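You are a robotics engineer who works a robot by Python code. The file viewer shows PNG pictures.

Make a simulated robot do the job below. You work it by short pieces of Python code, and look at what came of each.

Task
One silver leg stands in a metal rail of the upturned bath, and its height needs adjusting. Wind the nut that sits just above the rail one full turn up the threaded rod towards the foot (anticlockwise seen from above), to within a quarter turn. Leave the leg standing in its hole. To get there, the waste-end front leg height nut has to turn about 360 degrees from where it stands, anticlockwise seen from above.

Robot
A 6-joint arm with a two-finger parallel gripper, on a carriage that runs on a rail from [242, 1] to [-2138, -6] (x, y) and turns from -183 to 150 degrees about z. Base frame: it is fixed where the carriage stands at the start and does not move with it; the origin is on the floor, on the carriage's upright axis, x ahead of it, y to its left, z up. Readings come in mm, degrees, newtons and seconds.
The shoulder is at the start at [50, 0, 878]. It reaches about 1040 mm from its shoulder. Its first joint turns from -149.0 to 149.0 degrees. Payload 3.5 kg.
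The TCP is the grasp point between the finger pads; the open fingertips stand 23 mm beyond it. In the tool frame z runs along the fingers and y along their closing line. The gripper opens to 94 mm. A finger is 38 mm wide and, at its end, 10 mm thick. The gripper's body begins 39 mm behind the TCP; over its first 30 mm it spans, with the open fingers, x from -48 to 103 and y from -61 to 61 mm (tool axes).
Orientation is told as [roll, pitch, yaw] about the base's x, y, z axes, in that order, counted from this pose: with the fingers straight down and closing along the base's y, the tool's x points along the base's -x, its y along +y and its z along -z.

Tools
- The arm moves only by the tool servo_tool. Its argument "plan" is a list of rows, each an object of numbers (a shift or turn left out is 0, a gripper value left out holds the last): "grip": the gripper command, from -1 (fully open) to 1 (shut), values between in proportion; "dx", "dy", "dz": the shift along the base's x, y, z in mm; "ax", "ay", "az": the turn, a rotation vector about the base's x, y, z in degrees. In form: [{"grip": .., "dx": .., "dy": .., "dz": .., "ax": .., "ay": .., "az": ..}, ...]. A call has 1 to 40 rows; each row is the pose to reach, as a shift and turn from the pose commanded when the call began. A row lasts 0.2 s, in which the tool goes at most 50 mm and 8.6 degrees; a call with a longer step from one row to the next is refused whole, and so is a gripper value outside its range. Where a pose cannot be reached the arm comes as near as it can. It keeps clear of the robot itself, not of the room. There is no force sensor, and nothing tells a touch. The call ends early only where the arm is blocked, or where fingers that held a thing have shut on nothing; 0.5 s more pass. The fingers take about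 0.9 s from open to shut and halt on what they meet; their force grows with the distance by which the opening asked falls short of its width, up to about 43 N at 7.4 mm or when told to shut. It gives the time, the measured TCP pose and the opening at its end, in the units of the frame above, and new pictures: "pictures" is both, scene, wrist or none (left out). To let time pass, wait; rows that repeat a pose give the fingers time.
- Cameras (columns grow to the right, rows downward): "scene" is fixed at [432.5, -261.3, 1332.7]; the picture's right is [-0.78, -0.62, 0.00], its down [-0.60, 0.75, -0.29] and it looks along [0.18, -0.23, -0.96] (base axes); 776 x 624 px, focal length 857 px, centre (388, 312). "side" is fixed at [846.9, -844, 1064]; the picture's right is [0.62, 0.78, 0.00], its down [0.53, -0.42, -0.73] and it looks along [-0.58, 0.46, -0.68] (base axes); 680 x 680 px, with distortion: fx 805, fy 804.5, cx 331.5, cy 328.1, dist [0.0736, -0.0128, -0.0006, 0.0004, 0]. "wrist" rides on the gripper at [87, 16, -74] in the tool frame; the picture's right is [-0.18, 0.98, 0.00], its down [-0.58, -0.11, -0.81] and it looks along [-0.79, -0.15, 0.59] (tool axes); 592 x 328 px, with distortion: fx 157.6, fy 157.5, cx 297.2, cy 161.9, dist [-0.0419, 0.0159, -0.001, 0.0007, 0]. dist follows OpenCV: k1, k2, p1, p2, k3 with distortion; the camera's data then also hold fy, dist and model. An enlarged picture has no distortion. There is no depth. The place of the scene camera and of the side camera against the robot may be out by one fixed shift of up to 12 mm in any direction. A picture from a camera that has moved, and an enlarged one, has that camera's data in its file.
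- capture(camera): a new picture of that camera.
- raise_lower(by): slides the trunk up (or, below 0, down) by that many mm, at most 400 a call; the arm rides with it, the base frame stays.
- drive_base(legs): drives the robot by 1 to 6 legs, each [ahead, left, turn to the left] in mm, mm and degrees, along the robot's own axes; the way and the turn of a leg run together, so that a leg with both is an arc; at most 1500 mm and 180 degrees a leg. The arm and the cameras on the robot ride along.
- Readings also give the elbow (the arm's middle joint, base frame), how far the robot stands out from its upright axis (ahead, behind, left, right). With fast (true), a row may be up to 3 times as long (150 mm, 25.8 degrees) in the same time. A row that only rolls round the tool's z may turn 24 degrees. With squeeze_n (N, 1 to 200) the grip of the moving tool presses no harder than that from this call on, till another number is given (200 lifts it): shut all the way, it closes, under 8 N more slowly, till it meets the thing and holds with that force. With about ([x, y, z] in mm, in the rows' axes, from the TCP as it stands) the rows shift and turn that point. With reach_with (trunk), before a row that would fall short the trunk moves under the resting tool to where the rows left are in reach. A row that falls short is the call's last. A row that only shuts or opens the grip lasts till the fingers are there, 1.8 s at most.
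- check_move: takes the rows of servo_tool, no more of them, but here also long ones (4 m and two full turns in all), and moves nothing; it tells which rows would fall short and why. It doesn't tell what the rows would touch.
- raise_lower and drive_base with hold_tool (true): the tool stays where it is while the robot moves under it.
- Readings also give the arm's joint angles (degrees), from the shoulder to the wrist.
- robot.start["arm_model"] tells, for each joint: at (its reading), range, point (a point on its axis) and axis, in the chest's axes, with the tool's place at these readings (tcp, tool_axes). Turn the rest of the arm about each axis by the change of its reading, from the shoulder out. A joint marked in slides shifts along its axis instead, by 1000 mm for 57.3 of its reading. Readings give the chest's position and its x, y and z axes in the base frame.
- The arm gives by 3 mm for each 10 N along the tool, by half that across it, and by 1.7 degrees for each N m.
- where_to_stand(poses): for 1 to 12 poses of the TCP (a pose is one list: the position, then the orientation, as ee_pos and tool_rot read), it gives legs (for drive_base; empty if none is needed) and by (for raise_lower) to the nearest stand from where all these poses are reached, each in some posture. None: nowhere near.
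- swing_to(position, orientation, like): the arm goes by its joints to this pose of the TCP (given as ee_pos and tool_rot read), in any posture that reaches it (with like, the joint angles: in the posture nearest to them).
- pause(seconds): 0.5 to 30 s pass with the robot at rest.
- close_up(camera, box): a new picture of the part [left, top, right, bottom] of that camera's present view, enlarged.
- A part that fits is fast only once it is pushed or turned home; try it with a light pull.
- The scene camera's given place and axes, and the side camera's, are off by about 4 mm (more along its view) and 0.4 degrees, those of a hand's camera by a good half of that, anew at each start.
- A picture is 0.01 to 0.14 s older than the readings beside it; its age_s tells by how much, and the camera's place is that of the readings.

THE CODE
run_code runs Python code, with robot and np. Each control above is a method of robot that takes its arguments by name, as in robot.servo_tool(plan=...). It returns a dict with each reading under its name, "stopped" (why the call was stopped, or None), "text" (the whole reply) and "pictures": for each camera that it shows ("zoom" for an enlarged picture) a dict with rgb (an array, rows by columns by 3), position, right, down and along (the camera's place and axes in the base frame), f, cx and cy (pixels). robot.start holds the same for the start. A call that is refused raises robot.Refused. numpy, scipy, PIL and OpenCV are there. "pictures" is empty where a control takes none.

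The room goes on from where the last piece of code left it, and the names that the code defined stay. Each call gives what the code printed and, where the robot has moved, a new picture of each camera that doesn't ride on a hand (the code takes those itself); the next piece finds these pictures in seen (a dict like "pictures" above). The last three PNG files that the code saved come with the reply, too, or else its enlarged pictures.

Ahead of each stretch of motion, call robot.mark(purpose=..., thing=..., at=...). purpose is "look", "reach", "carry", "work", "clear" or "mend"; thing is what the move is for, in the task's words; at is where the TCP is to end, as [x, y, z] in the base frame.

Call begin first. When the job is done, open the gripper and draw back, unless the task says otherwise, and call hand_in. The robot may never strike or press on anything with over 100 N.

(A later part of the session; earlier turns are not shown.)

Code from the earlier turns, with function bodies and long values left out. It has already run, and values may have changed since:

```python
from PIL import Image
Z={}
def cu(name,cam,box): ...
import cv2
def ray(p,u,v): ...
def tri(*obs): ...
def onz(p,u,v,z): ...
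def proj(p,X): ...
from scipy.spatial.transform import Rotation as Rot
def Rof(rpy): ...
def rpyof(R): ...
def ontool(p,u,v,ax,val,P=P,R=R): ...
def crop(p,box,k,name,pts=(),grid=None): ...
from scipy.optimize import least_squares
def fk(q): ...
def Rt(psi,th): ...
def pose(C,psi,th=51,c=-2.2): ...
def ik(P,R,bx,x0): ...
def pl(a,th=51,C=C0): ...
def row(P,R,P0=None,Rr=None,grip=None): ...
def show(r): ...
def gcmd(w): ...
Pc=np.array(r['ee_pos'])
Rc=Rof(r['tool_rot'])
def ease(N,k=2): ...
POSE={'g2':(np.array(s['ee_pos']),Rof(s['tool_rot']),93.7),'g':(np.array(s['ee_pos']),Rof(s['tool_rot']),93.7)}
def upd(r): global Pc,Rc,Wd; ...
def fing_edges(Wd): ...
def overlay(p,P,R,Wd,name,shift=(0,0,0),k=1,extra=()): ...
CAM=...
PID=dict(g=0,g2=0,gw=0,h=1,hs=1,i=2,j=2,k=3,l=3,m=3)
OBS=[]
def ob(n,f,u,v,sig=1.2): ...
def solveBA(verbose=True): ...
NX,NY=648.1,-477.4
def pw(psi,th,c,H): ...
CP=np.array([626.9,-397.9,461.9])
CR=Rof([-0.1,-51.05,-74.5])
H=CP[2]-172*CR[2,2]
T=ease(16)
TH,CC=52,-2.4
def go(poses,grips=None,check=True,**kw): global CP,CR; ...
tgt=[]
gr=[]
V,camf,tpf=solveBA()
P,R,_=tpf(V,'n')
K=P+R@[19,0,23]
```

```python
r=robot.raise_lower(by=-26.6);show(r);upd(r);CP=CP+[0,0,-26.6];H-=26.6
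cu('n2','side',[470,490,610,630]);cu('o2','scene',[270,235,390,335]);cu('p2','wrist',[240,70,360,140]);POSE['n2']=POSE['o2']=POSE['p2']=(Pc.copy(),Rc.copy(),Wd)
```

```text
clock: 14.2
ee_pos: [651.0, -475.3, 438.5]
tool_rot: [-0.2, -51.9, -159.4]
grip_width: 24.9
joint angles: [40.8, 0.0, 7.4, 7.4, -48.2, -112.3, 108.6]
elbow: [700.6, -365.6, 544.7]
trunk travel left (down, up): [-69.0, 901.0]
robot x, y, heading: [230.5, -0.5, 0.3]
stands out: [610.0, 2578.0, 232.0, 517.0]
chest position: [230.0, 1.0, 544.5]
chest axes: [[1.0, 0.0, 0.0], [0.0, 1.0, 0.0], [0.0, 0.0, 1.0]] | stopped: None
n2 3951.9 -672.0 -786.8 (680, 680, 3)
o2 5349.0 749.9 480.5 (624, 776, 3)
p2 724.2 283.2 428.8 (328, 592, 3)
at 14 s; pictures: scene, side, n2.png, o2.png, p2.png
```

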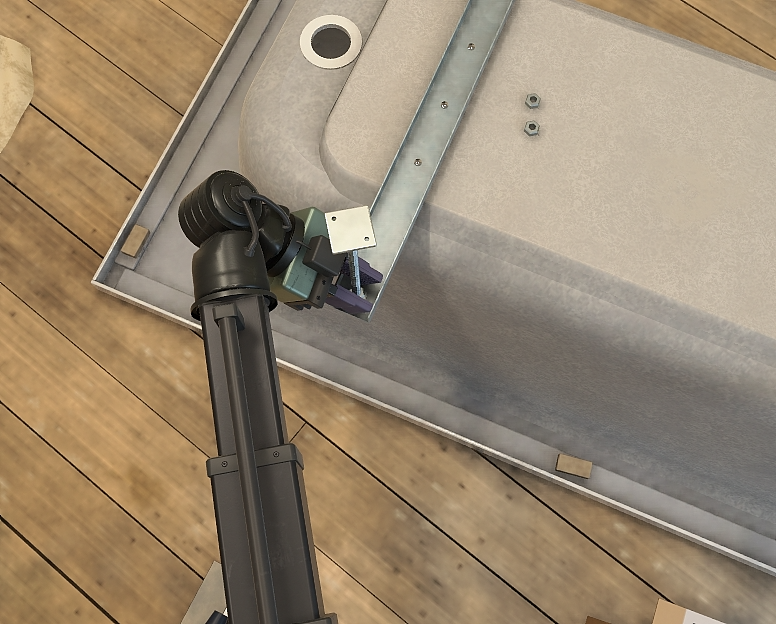

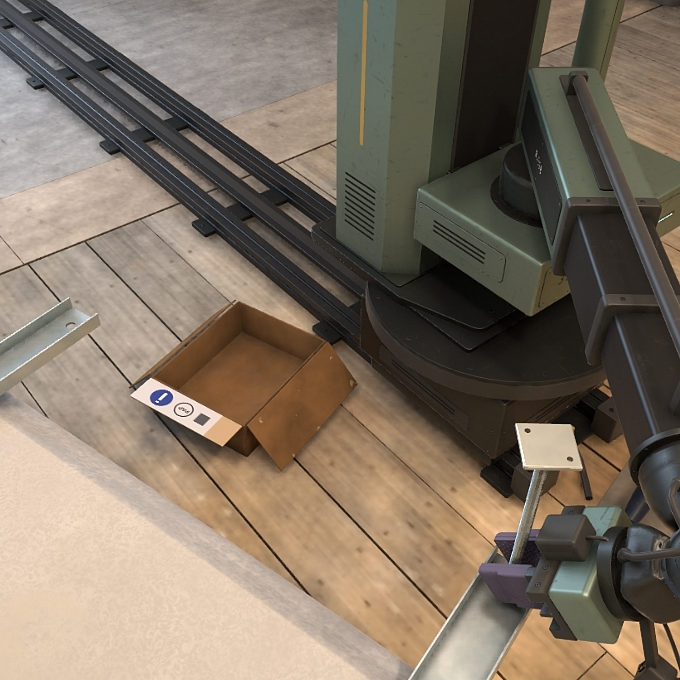

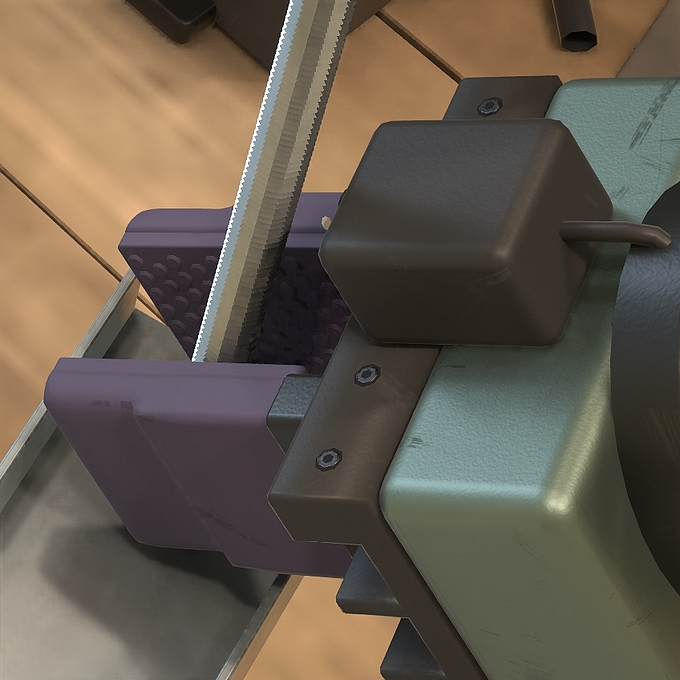

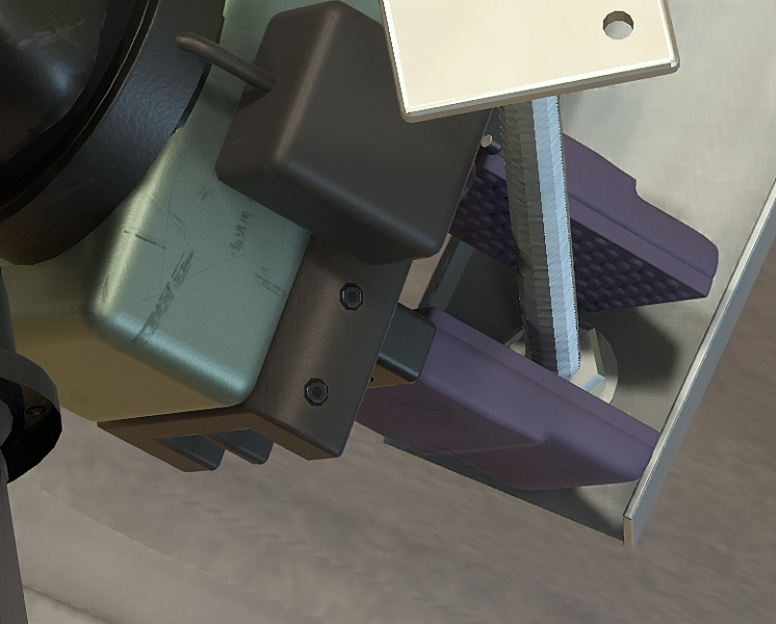

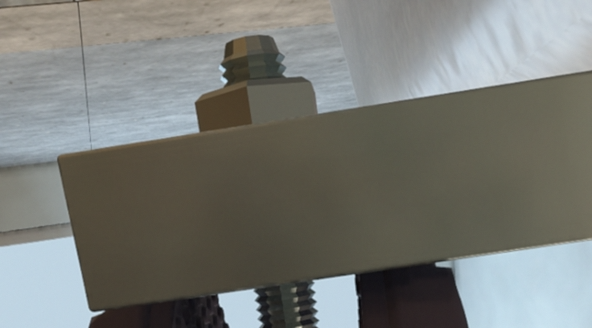

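```python
def hand_fit(obs,Rr):
    q=V['screw']
    def f(x):
        R=Rot.from_rotvec(x[3:],degrees=True).as_matrix()@Rr;o=[]
        for n,c,k,u,v in obs:o+=list(proj(camf(V,n,c),x[:3]+R@[-q[0],np.sign(k)*q[abs(k)],q[3]])-[u,v])
        return np.r_[o,x[3:]/.1]
    so=least_squares(f,np.r_[Pc,0,0,0]);R=Rot.from_rotvec(so.x[3:],degrees=True).as_matrix()@Rr;P=so.x[:3]
    d=P+R@[19,0,23]-V['nut'][:3];u=R[:,0]*[1,1,0];u/=np.linalg.norm(u)
    print('P',P,'vs aim',P-CP,'corner along %.2f lateral %.2f height %.2f'%(d@u,d@R[:,1],d[2]),'res',abs(so.fun).max());return P,R
hand_fit([('n2','side',2,329,459),('n2','side',1,368,374),('n2','side',-2,489,105),('o2','scene',-1,351,296),('o2','scene',-2,316,391)],Rc)
```

```text
P [ 651.58 -475.66  436.82] vs aim [-0.3   0.35 -0.71] corner along -2.24 lateral -0.88 height -4.98 res 0.6582198267888089
at 14 s; pictures: none, as the robot has not moved
```

```python
NX,NY=648.2,-478.0
robot.mark(purpose='reach',thing='height nut',at=pw(20.0,TH,CC,H)[0].round(1).tolist())
r=go([pw(20.0,TH,CC,H)],[1])
def pics(t):
    cu('n'+t,'side',[440,490,580,630]);cu('o'+t,'scene',[295,240,425,345]);cu('p'+t,'wrist',[240,70,360,140])
    for c in 'nop':POSE[c+t]=(Pc.copy(),Rc.copy(),Wd)
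pics('3')
```

```text
clock: 14.8
ee_pos: [651.1, -476.5, 438.2]
tool_rot: [-0.2, -52.0, -159.8]
grip_width: 18.2
joint angles: [40.8, 0.0, 7.4, 7.4, -48.1, -112.6, 108.9]
elbow: [702.0, -365.2, 544.1]
joints allow a turn about the tool's z of: [60.0, -100.0]
trunk travel left (down, up): [-69.0, 901.0]
robot x, y, heading: [230.5, -0.5, 0.3]
stands out: [611.0, 2578.0, 232.0, 518.0]
chest position: [230.0, 1.0, 544.5]
chest axes: [[1.0, 0.0, 0.0], [0.0, 1.0, 0.0], [0.0, 0.0, 1.0]] | stopped: None
aim [ 651.98 -476.62  437.53] [   0.  -52. -160.] err [-0.88  0.12  0.67] [0.12 0.04 0.04]
n3 3944.8 -526.0 -785.9 (680, 680, 3)
o3 5094.3 554.4 427.9 (624, 776, 3)
p3 724.2 283.2 428.8 (328, 592, 3)
at 15 s; pictures: scene, side, n3.png, o3.png, p3.png
```

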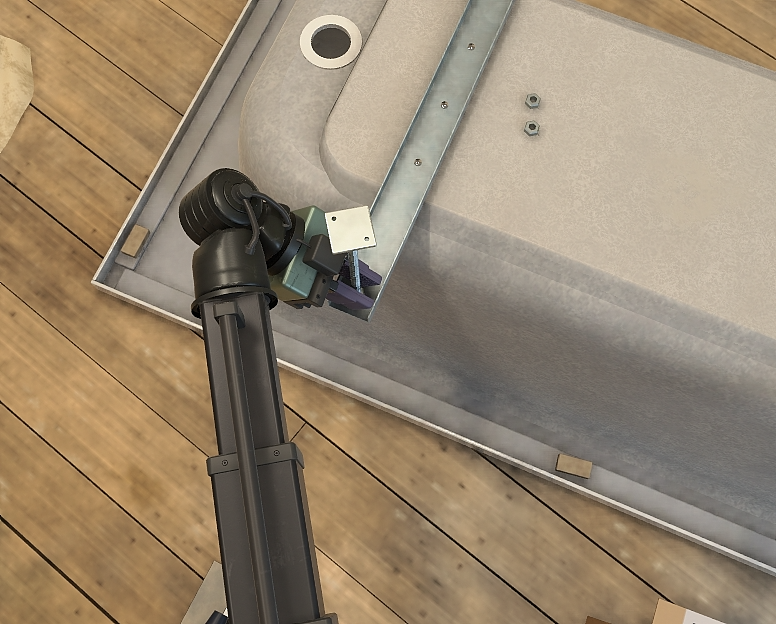

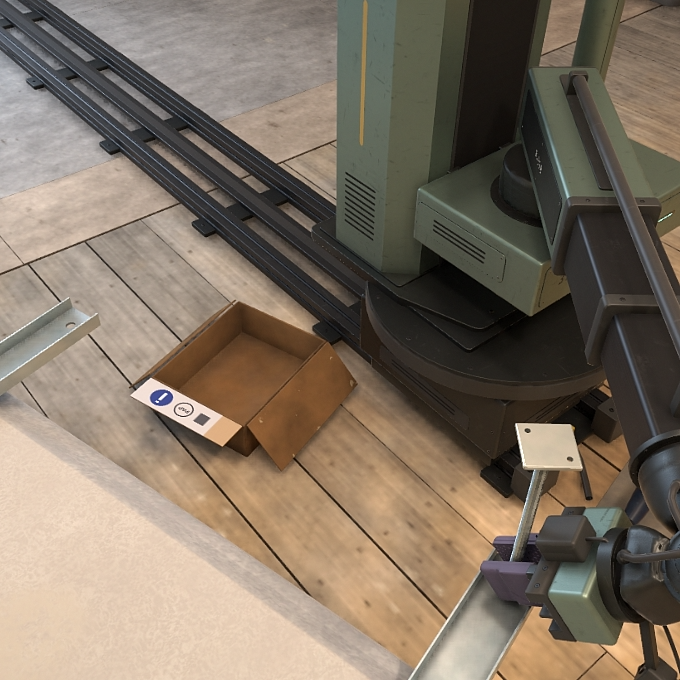

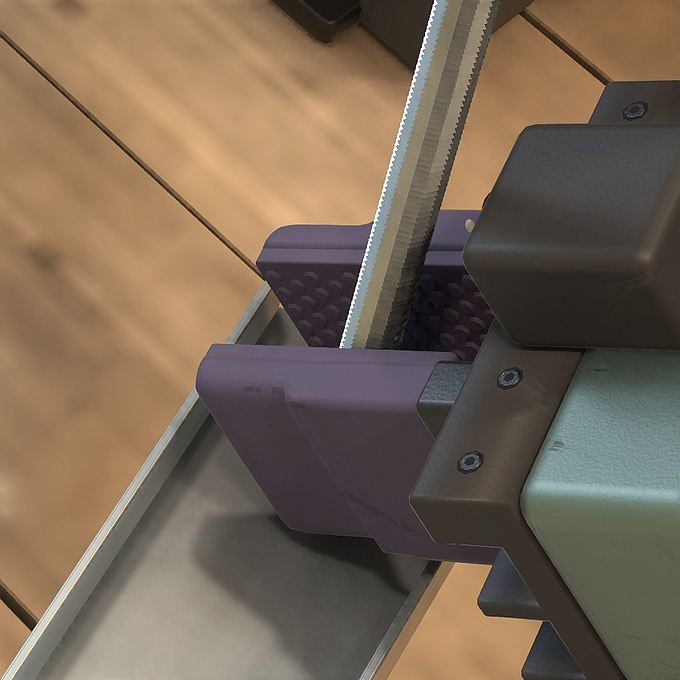

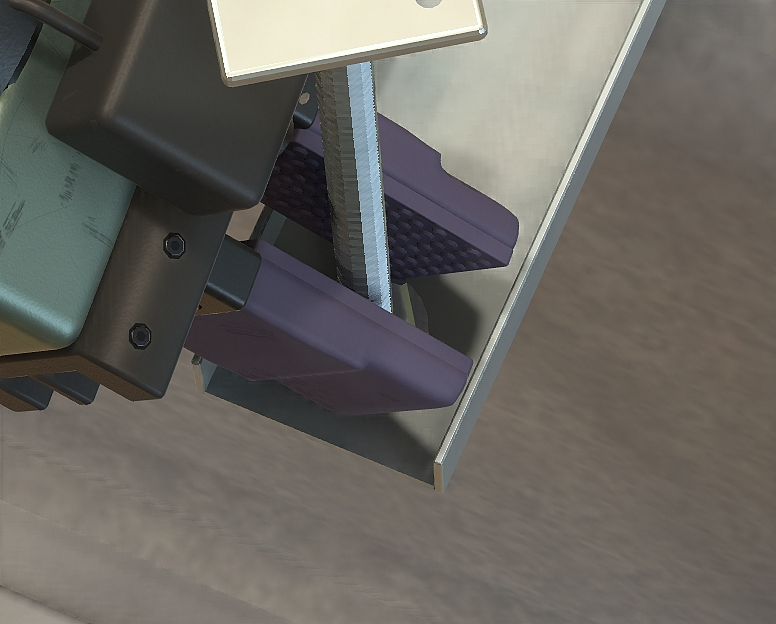

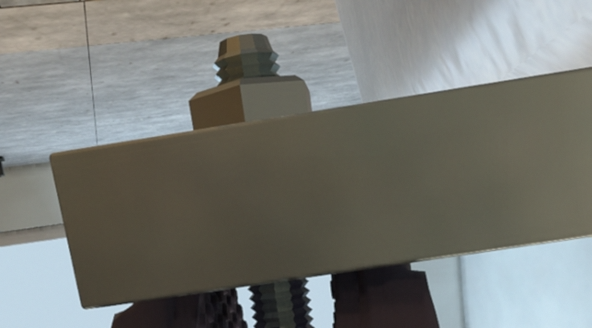

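```python
r=robot.capture(camera='wrist');print(r['text']);print(r.keys())
cu('p4','wrist',[240,90,360,170]);cu('o4','scene',[295,240,425,345])
```

```text
taken
dict_keys(['stopped', 'text', 'taken', 'pictures'])
p4 639.2 284.6 295.1 (328, 592, 3)
o4 5094.3 554.4 427.9 (624, 776, 3)
at 15 s; pictures: p4.png, o4.png
```

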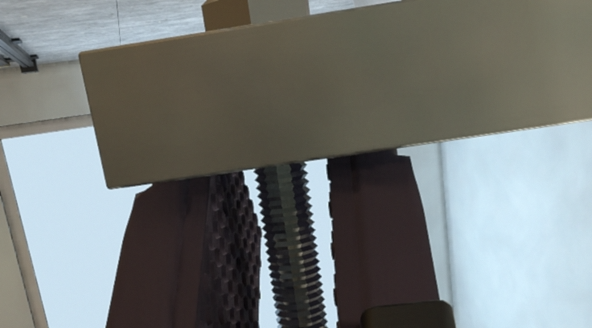

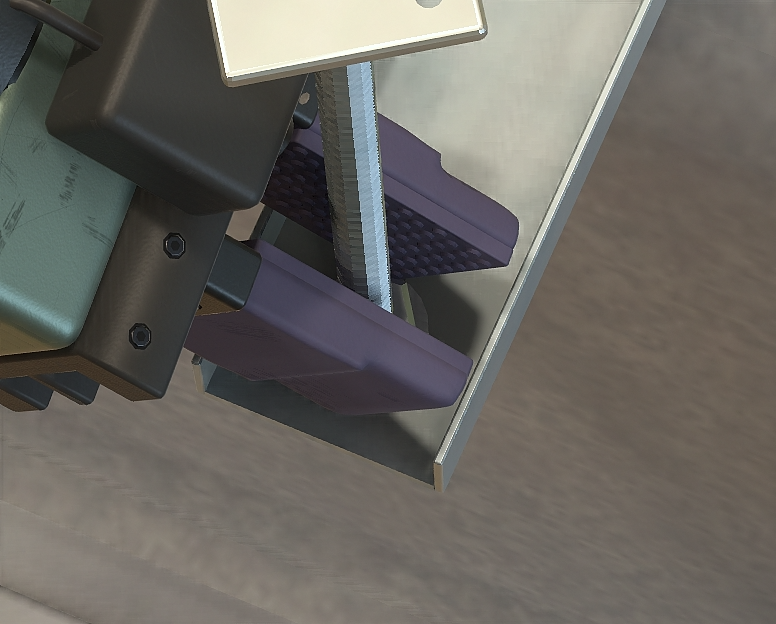

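```python
r=robot.pause(seconds=0.5);show(r);upd(r);pics('4')
```

```text
clock: 15.3
ee_pos: [651.1, -476.5, 438.2]
tool_rot: [-0.2, -52.0, -159.8]
grip_width: 18.2
joint angles: [40.8, 0.0, 7.4, 7.4, -48.1, -112.6, 108.9]
elbow: [702.0, -365.2, 544.1]
trunk travel left (down, up): [-69.0, 901.0]
robot x, y, heading: [230.5, -0.5, 0.3]
stands out: [611.0, 2578.0, 232.0, 518.0]
chest position: [230.0, 1.0, 544.5]
chest axes: [[1.0, 0.0, 0.0], [0.0, 1.0, 0.0], [0.0, 0.0, 1.0]] | stopped: None
n4 3944.8 -526.0 -785.9 (680, 680, 3)
o4 5094.3 554.4 427.9 (624, 776, 3)
p4 724.2 283.2 428.8 (328, 592, 3)
at 15 s; pictures: scene, side, n4.png, o4.png, p4.png
```

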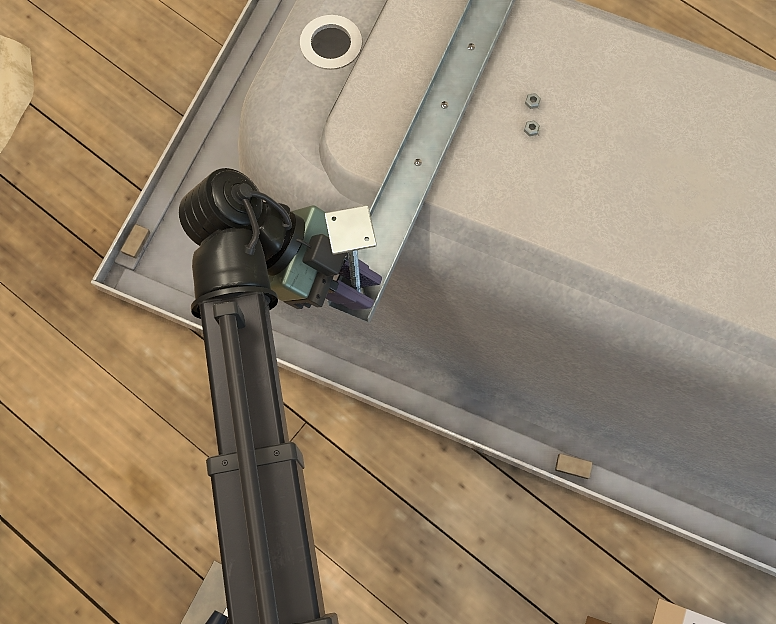

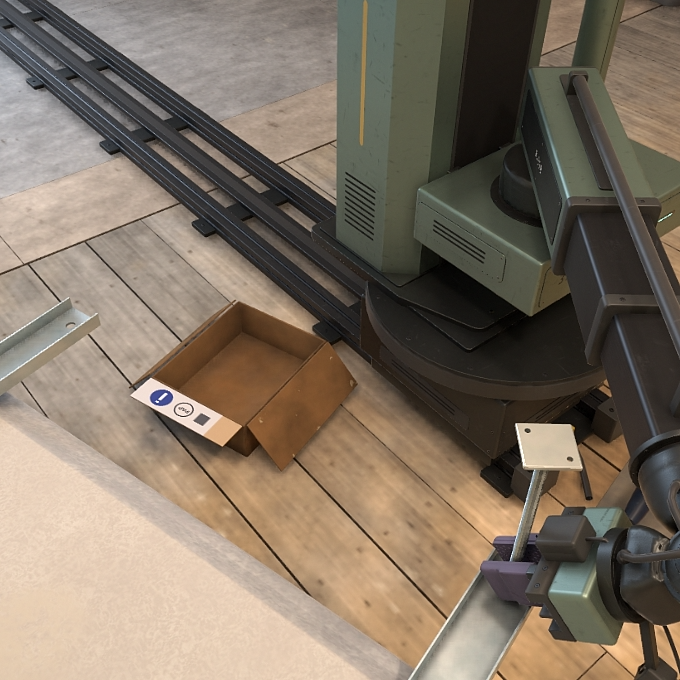

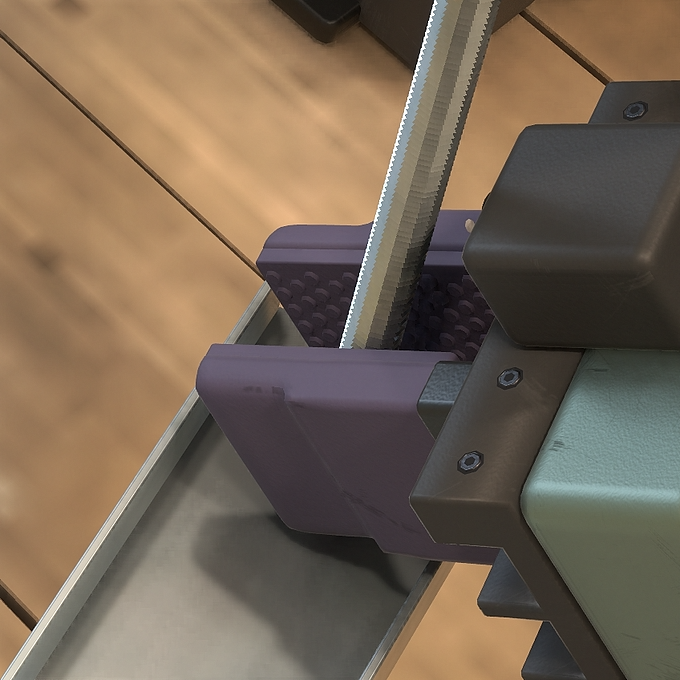

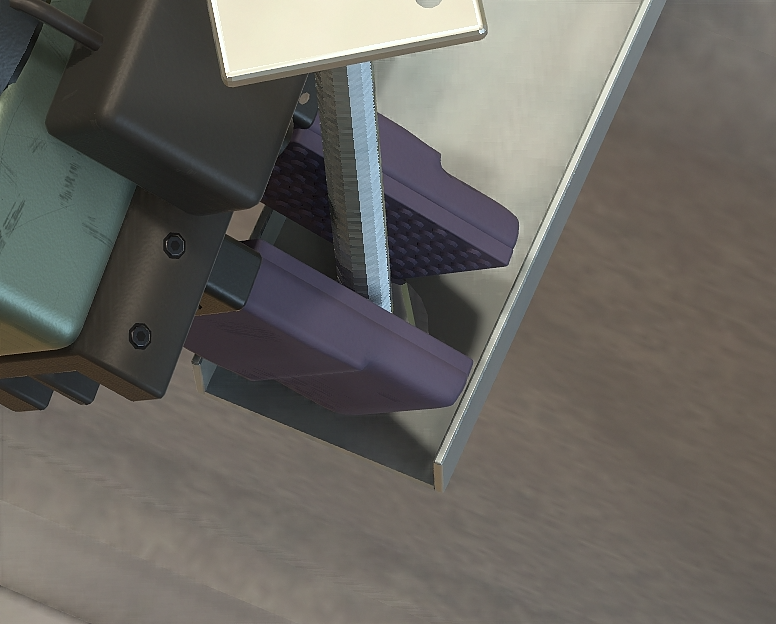

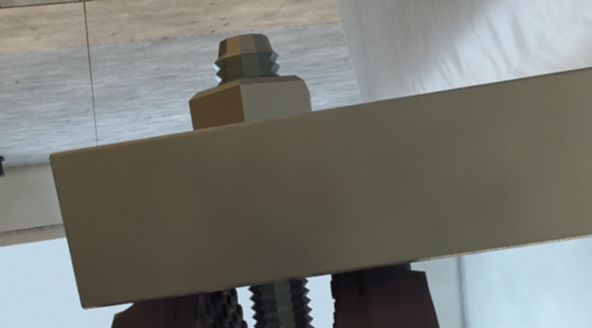

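```python
def thr(psi,base): return TH+(base+psi-20)/360*0.6   # tilt that lets the fingertips rise with the thread
robot.mark(purpose='work',thing='height nut',at=pw(200,thr(200,0),CC,H)[0].round(1).tolist())
A=20+(100-20)*ease(19)
r=go([pw(a,thr(a,0),CC,H) for a in A]);pics('5')
```

```text
clock: 19.5
ee_pos: [646.3, -472.4, 437.9]
tool_rot: [-0.1, -52.5, -79.7]
grip_width: 18.2
joint angles: [44.8, 0.0, 2.4, 2.4, -36.6, -49.5, 48.8]
elbow: [551.0, -265.4, 540.7]
joints allow a turn about the tool's z of: [120.0, -220.0]
trunk travel left (down, up): [-69.0, 901.0]
robot x, y, heading: [230.5, -0.5, 0.3]
stands out: [461.0, 2578.0, 232.0, 506.0]
chest position: [229.8, 0.9, 543.2]
chest axes: [[1.0, 0.0, 0.0001], [0.0, 1.0, -0.0001], [-0.0001, 0.0001, 1.0]] | stopped: None
aim [ 647.49 -473.97  437.85] [  0.   -52.13 -80.  ] err [-1.19  1.57  0.05] [-0.37 -0.    0.22]
n5 3944.8 -526.0 -785.9 (680, 680, 3)
o5 5094.3 554.4 427.9 (624, 776, 3)
p5 724.2 283.2 428.8 (328, 592, 3)
at 20 s; pictures: scene, side, n5.png, o5.png, p5.png
```

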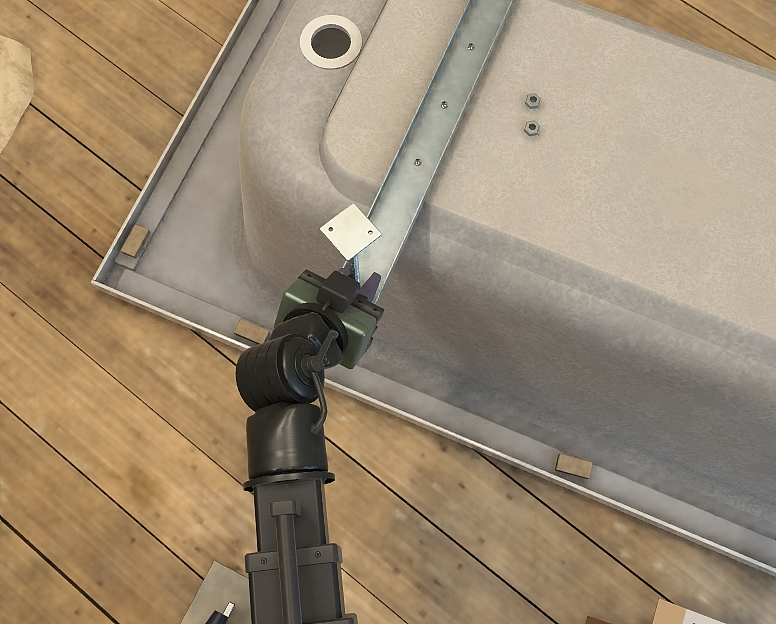

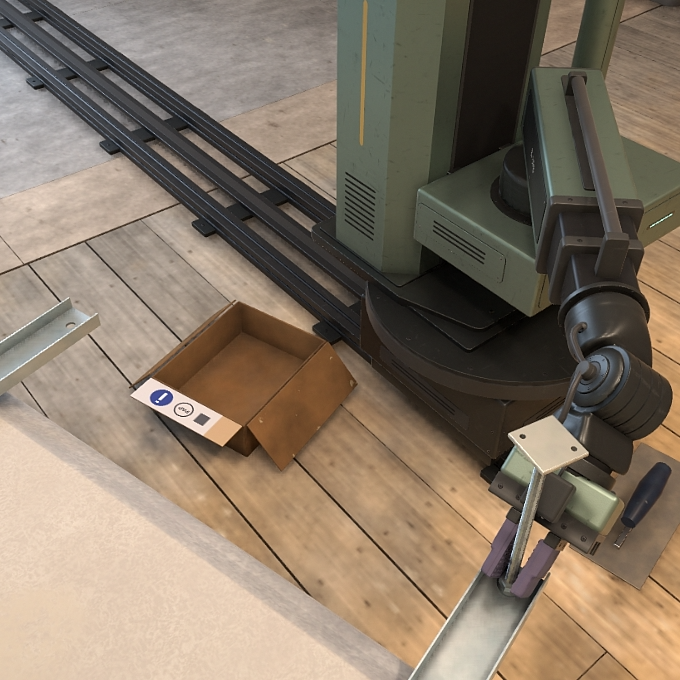

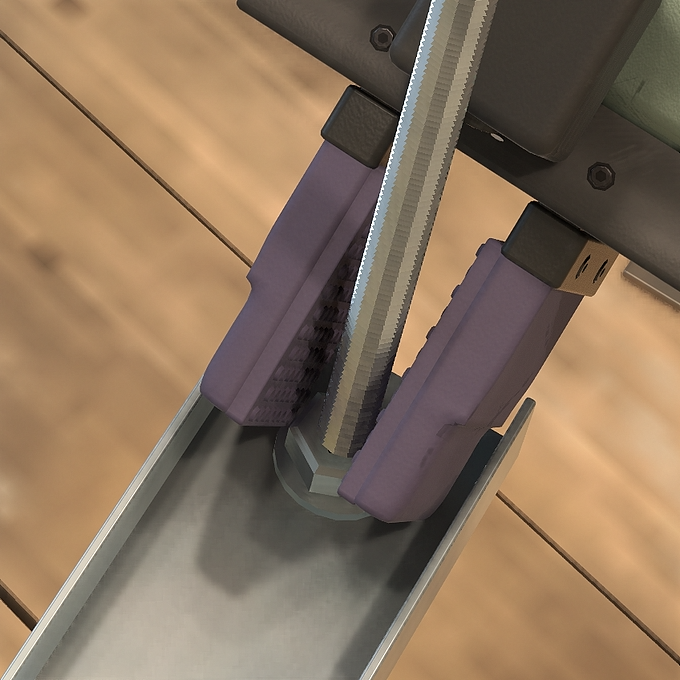

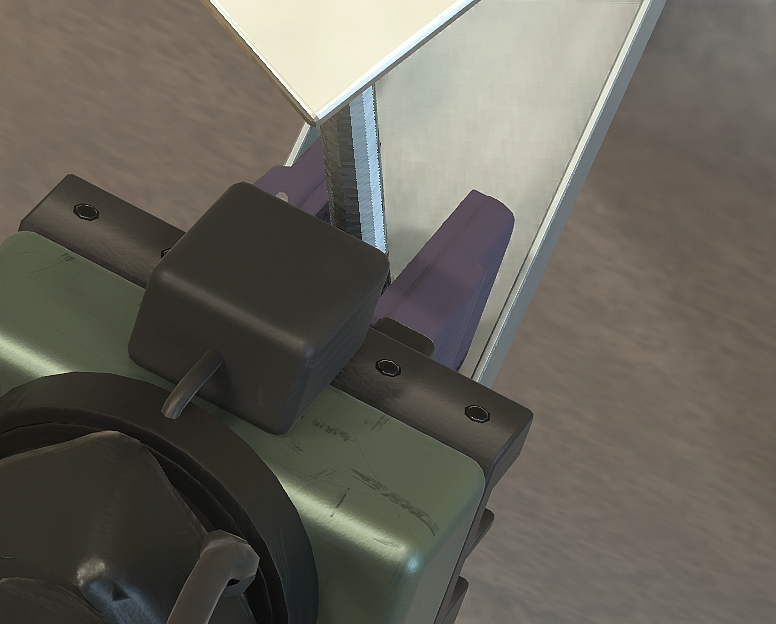

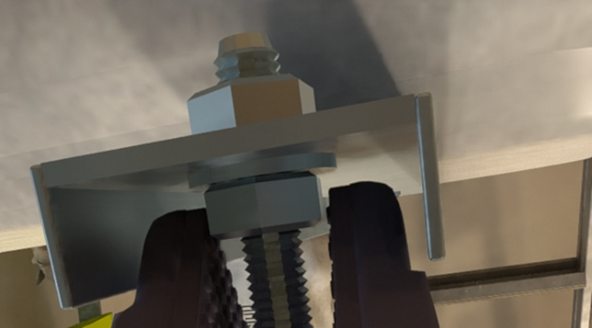

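```python
cu('f5','side',[490,390,610,510]);cu('fs5','scene',[305,195,435,330]);cu('p5z','wrist',[255,72,325,128]);POSE['p5z']=POSE['p5'];crop(Z['p5z'],(0,0,592,328),2,'p5z',grid=20)
P5,R5=hand_fit([('n5','side',-1,382,37),('n5','side',1,600,176),('o5','scene',2,86,212),('o5','scene',-1,388,368),('o5','scene',-2,477,413)],Rc)
```

```text
f5 4584.5 -894.3 -350.2 (680, 680, 3)
fs5 3962.2 471.2 540.8 (624, 776, 3)
p5z 904.5 338.1 523.3 (328, 592, 3)
P [ 646.69 -472.95  437.09] vs aim [-0.8   1.02 -0.76] corner along -1.61 lateral -0.45 height -4.64 res 0.8058143126540926
at 20 s; pictures: f5.png, fs5.png, p5z.png
```

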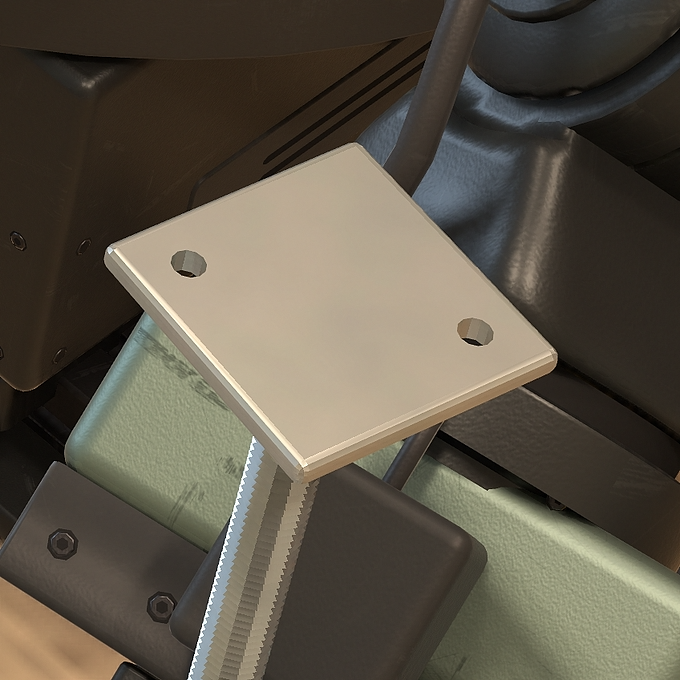

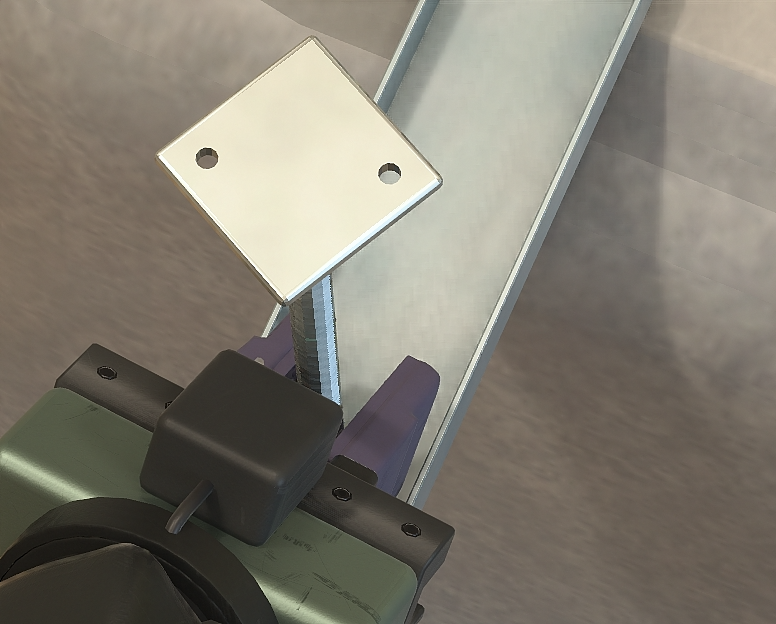

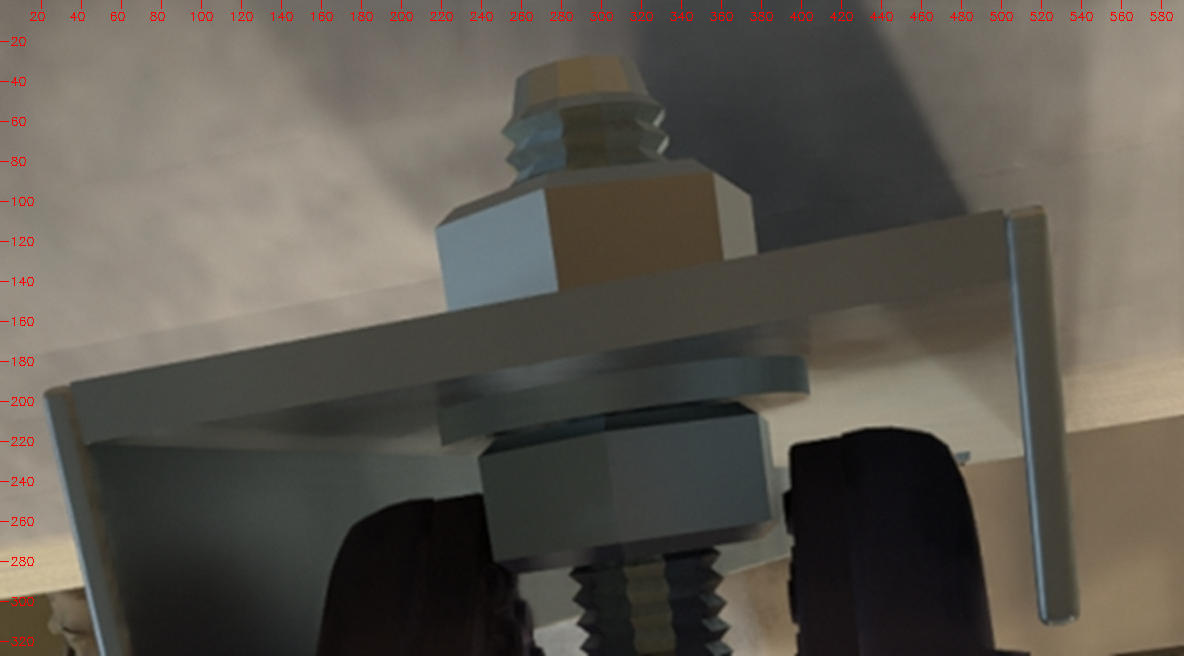

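```python
def foot(ns,a1,a2,nd,b1,b2):
    A=tri((camf(V,ns,'scene'),*a1),(camf(V,nd,'side'),*b1))[0];B=tri((camf(V,ns,'scene'),*a2),(camf(V,nd,'side'),*b2))[0]
    print('foot centre',(A+B)/2,'angle %.1f'%np.degrees(np.arctan2(*(A-B)[1::-1])))
foot('z1',(221,109),(373,203),'b',(452,334),(216,174))
foot('fs5',(207,158),(389,173),'f5',(475,331),(189,264))
def vang(p,u,v,rad=9.8,far=False):
    o,d=ray(p,u,v);c=V['nut'][:2];q=o[:2]-c;a=d[:2]@d[:2];b=q@d[:2];D=max(0,b*b-a*(q@q-rad*rad));t=(-b+(1 if far else -1)*np.sqrt(D))/a;X=o+t*d
    return round(float(np.degrees(np.arctan2(*(X[:2]-c)[::-1]))),1),round(float(X[2]),2)
pk=camf(V,'k');print('start: lower',vang(pk,298,42),vang(pk,251,52),'upper',vang(pk,310,143),vang(pk,264,150),vang(pk,307,111))
pw5=camf(V,'p5z','wrist',PR=(P5,R5));print('now: lower',vang(pw5,272,94),vang(pw5,356,87),'upper',vang(pw5,302,215),vang(pw5,308,272))
print('side',vang(camf(V,'n5','side'),314,473),vang(camf(V,'n5','side'),309,491))
print('washer',vang(pw5,305,186,12),vang(pw5,307,205,12),'start',vang(pk,285,99,12),vang(pk,286,109,12))
```

```text
foot centre [ 648.1  -478.16  602.05] angle 5.1
foot centre [ 646.66 -476.69  601.95] angle 33.6
start: lower (79.7, 393.81) (139.6, 393.85) upper (80.2, 412.86) (140.1, 412.6) (79.0, 406.72)
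now: lower (111.3, 393.33) (52.5, 393.63) upper (103.2, 406.4) (104.9, 412.71)
side (-80.8, 414.1) (-80.8, 407.78)
washer (97.3, 403.56) (97.7, 405.56) start (103.1, 404.37) (103.4, 406.24)
at 20 s; pictures: none, as the robot has not moved
```

```python
cu('z2b','side',[460,525,570,635]);cu('cb','side',[400,400,680,680]);cu('hole','side',[40,295,105,350])
def blend(a,b,name):
    A=cv2.cvtColor(Z[a]['rgb'],cv2.COLOR_RGB2GRAY);B=cv2.cvtColor(Z[b]['rgb'],cv2.COLOR_RGB2GRAY);Image.fromarray(np.dstack([A,B,B])).save(name+'.png')
blend('z2','z2b','bl1');blend('z1','fs5','bl2')
for f in ('wA','wB'):print(f,proj(pw5,V[f]))
for z in (388,394,405,409,417): print(z,proj(pw5,[*V['nut'][:2],z]))
```

```text
z2b 5023.1 -792.7 -1216.3 (680, 680, 3)
cb 1979.5 -165.7 -174.9 (680, 680, 3)
hole 8591.5 3083.7 399.1 (680, 680, 3)
wA [530.91 312.19]
wB [ 68.58 373.07]
388 [294.48  56.15]
394 [302.25 110.28]
405 [315.91 205.44]
409 [320.69 238.81]
417 [330.   303.65]
at 20 s; pictures: hole.png, bl1.png, bl2.png
```

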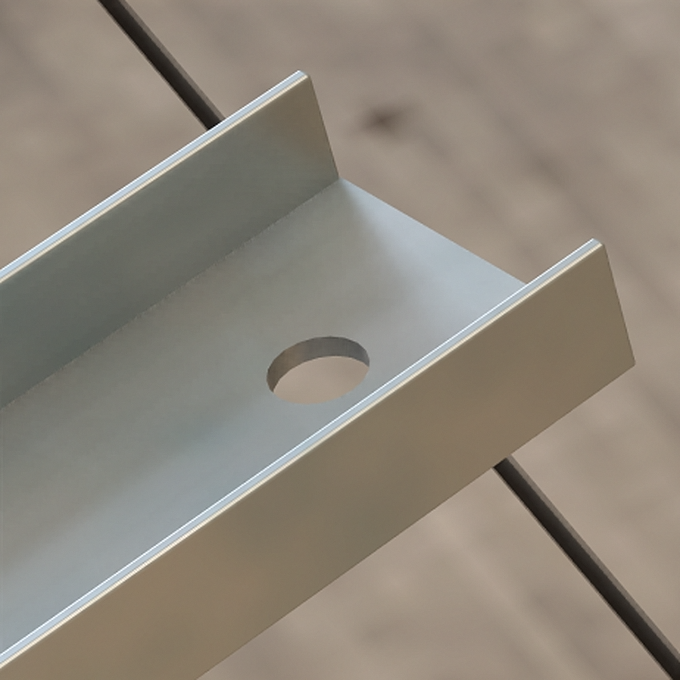

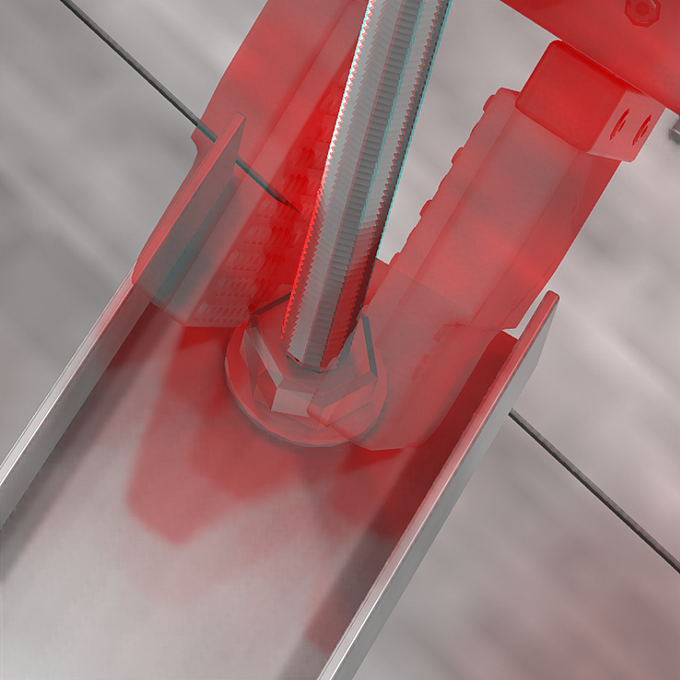

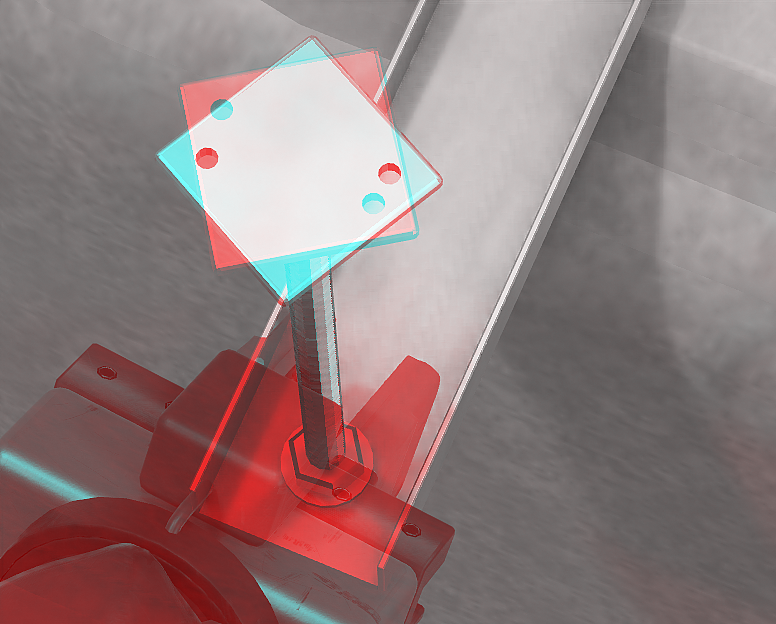

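```python
ph=camf(V,'hole','side')
X=np.array([onz(ph,u,v,403.4) for u,v in ((266,380),(275,360),(300,343),(332,336),(358,343),(370,361),(362,381),(338,398),(305,405),(278,398))])[:,:2]
so=least_squares(lambda x:np.linalg.norm(X-x[:2],axis=1)-x[2],[*X.mean(0),6]);print(so.x,so.fun)
print(np.linalg.norm(onz(ph,303,73,419.5)-onz(ph,599,241,419.5)))
DR=np.array([np.cos(np.radians(-74.5)),np.sin(np.radians(-74.5)),0])
def pws(psi,off,th=TH,c=CC):
    P,R=pw(psi,th,c,H);return P+off*DR,R
print(robot.check_move(plan=[row(*pws(a,4),CP,CR) for a in np.linspace(100,235,28)])['text'])
```

```text
[  79.15 -633.59    5.79] [ 0.05 -0.1  -0.09  0.12  0.05 -0.01 -0.08 -0.04  0.06  0.04]
50.2752507863237
every row is in reach
at 20 s; pictures: scene, side
```

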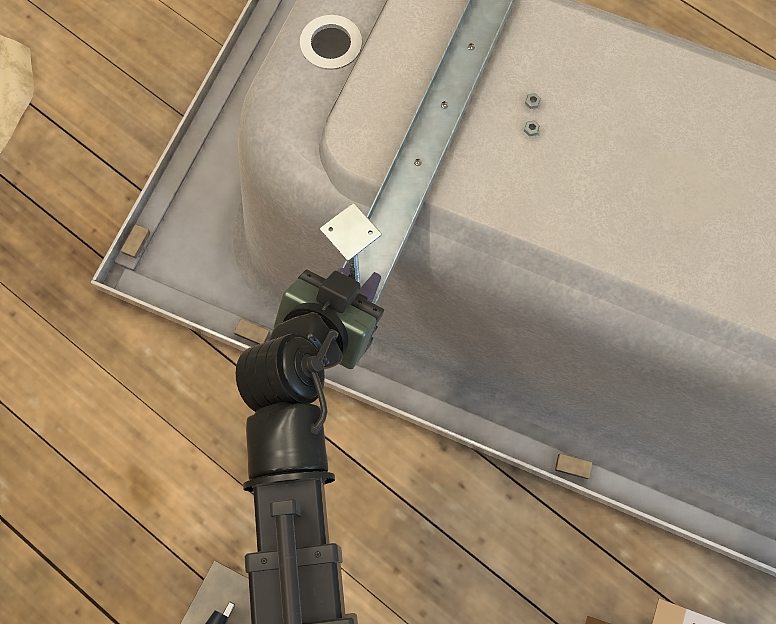

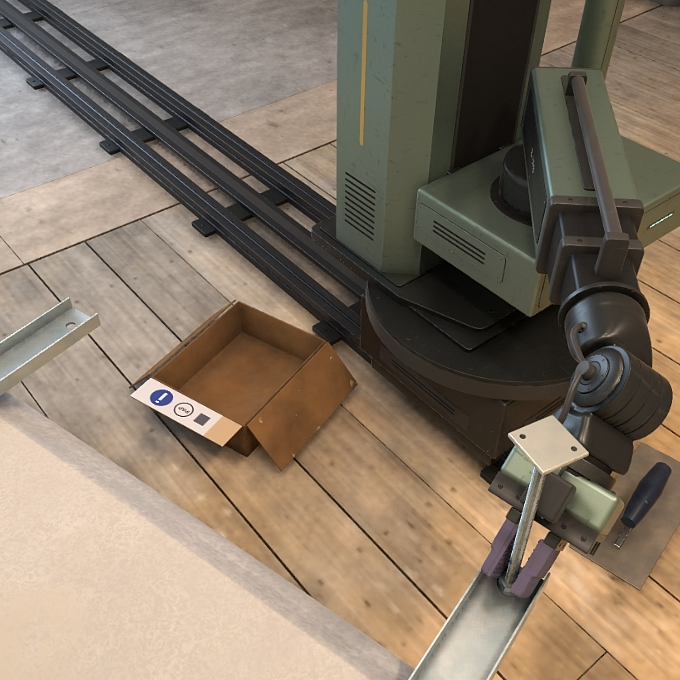

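```python
def footauto(tag=None):
    # centres of the foot's two holes, by fitting the known square foot in the scene close-up
    p=robot.close_up(camera='scene',box=[305,195,435,330])['pictures']['zoom'];Z['F']=p;c=camf(V,'F','scene')
    xs=np.arange(-45,45,.2);gx,gy=np.meshgrid(648+xs,-478+xs);D=np.dstack([gx,gy,np.full_like(gx,602)])-c['position']
    a=D@c['along'];top=cv2.remap(p['rgb'],(c['cx']+c['f']*(D@c['right'])/a).astype('f4'),(c['cy']+c['f']*(D@c['down'])/a).astype('f4'),cv2.INTER_LINEAR)
    m=((top[...,0]>215)&(top[...,0].astype(int)-top[...,2]>12)).astype('u1');m=cv2.morphologyEx(m,cv2.MORPH_OPEN,np.ones((7,7)))
    cs,_=cv2.findContours(m,cv2.RETR_EXTERNAL,cv2.CHAIN_APPROX_NONE);(u,v),(w_,h_),an=cv2.minAreaRect(max(cs,key=cv2.contourArea))
    best=min((an+45,an+135),key=lambda t:sum(float(top[int(v+sg*92*np.sin(np.radians(t)))-6:,int(u+sg*92*np.cos(np.radians(t)))-6:][:12,:12].mean()) for sg in(1,-1)))
    print('foot centre off',np.array([u,v])*.2-45+[0,.15],'size',round(w_*.2,1),round(h_*.2,1),'turned %.1f (mod 180)'%((best-5.1+90)%180-90))
footauto()
robot.mark(purpose='work',thing='height nut',at=pws(228,3)[0].round(1).tolist())
r=go([pws(100,2,52.1),pws(100.3,3.7,52.05)]+[pws(a,3.7) for a in 100.3+24.7*ease(7)]);footauto();pics('6')
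```

```text
foot centre off [-1.16  1.75] size 40.0 40.1 turned 28.9 (mod 180)
clock: 21.7
ee_pos: [644.5, -474.4, 438.4]
tool_rot: [0.4, -51.8, -55.0]
grip_width: 18.2
joint angles: [51.9, 0.0, 1.9, 1.9, -3.3, -38.4, 4.4]
elbow: [503.6, -286.6, 544.8]
joints allow a turn about the tool's z of: [160.0, -170.0]
trunk travel left (down, up): [-69.0, 901.0]
robot x, y, heading: [230.6, -0.5, 0.3]
stands out: [448.0, 2578.0, 233.0, 511.0]
chest position: [229.5, 1.6, 544.7]
chest axes: [[1.0, 0.0002, 0.0005], [-0.0002, 1.0, -0.0007], [-0.0005, 0.0007, 1.0]] | stopped: None
aim [ 646.88 -478.27  437.53] [  0. -52. -55.] err [-2.38  3.87  0.87] [ 0.31 -0.09  0.31]
foot centre off [ 0.5  -1.16] size 39.9 39.9 turned 26.0 (mod 180)
n6 3944.8 -526.0 -785.9 (680, 680, 3)
o6 5094.3 554.4 427.9 (624, 776, 3)
p6 724.2 283.2 428.8 (328, 592, 3)
at 22 s; pictures: scene, side, n6.png, o6.png, p6.png
```

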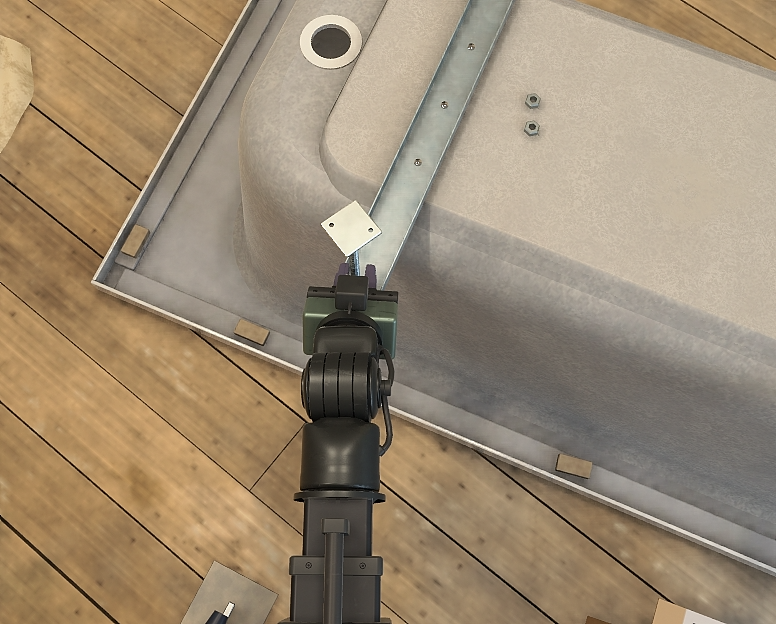

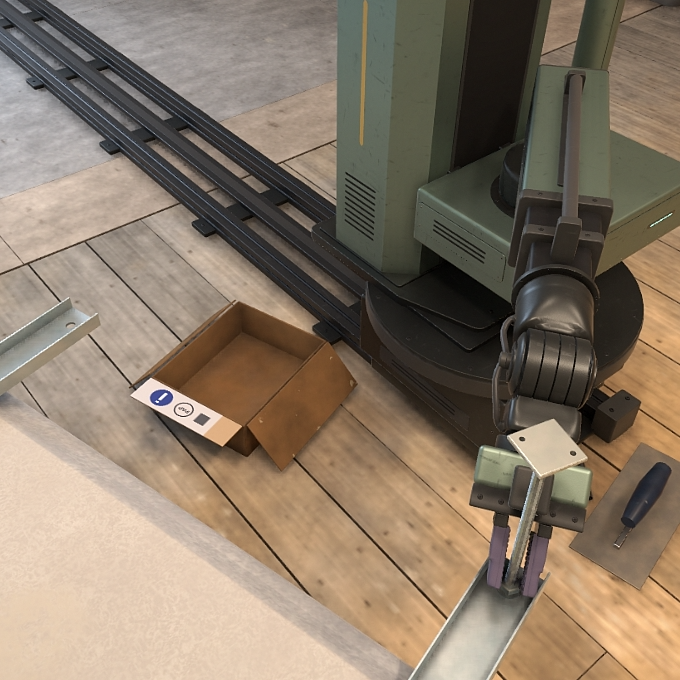

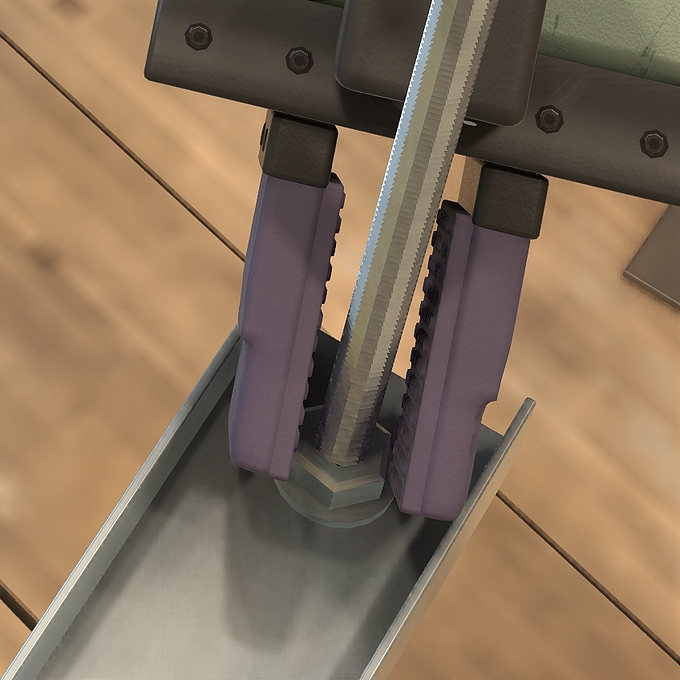

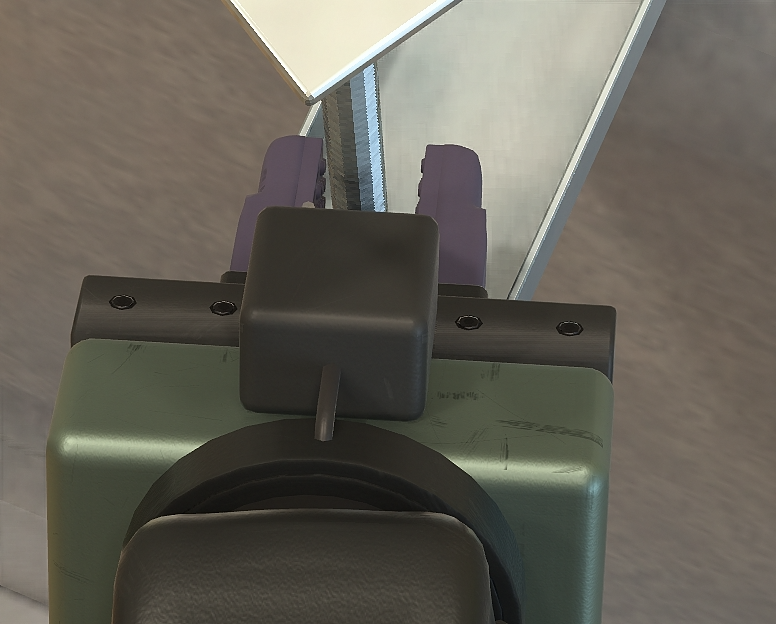

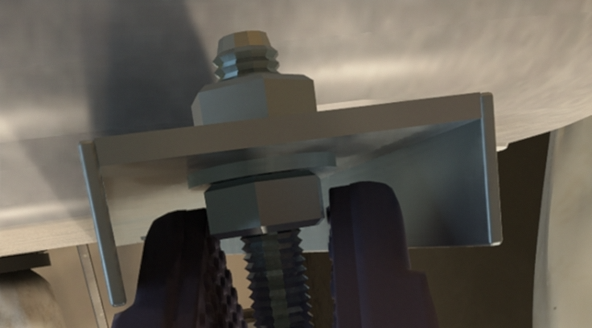

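```python
E=ease(20)
r=go([pws(125+101*t,3.7-0.7*min(1,2*t)) for t in E]);footauto();pics('7')
```

```text
clock: 26.0
ee_pos: [644.1, -481.6, 439.1]
tool_rot: [0.1, -52.3, 46.1]
grip_width: 17.7
joint angles: [65.1, 0.0, 6.9, 6.9, 50.3, -106.7, -103.4]
elbow: [509.0, -491.4, 542.6]
joints allow a turn about the tool's z of: [80.0, -60.0]
trunk travel left (down, up): [-69.0, 901.0]
robot x, y, heading: [230.5, -0.5, 0.3]
stands out: [448.0, 2578.0, 232.0, 641.0]
chest position: [230.3, 0.5, 543.3]
chest axes: [[1.0, 0.0, 0.0002], [0.0, 1.0, -0.0003], [-0.0002, 0.0003, 1.0]] | stopped: None
aim [ 646.2  -483.79  437.53] [ -0. -52.  46.] err [-2.1   2.19  1.57] [ 0.26 -0.16  0.18]
foot centre off [-0.81 -0.36] size 40.1 40.0 turned 31.2 (mod 180)
n7 3944.8 -526.0 -785.9 (680, 680, 3)
o7 5094.3 554.4 427.9 (624, 776, 3)
p7 724.2 283.2 428.8 (328, 592, 3)
at 26 s; pictures: scene, side, n7.png, o7.png, p7.png
```

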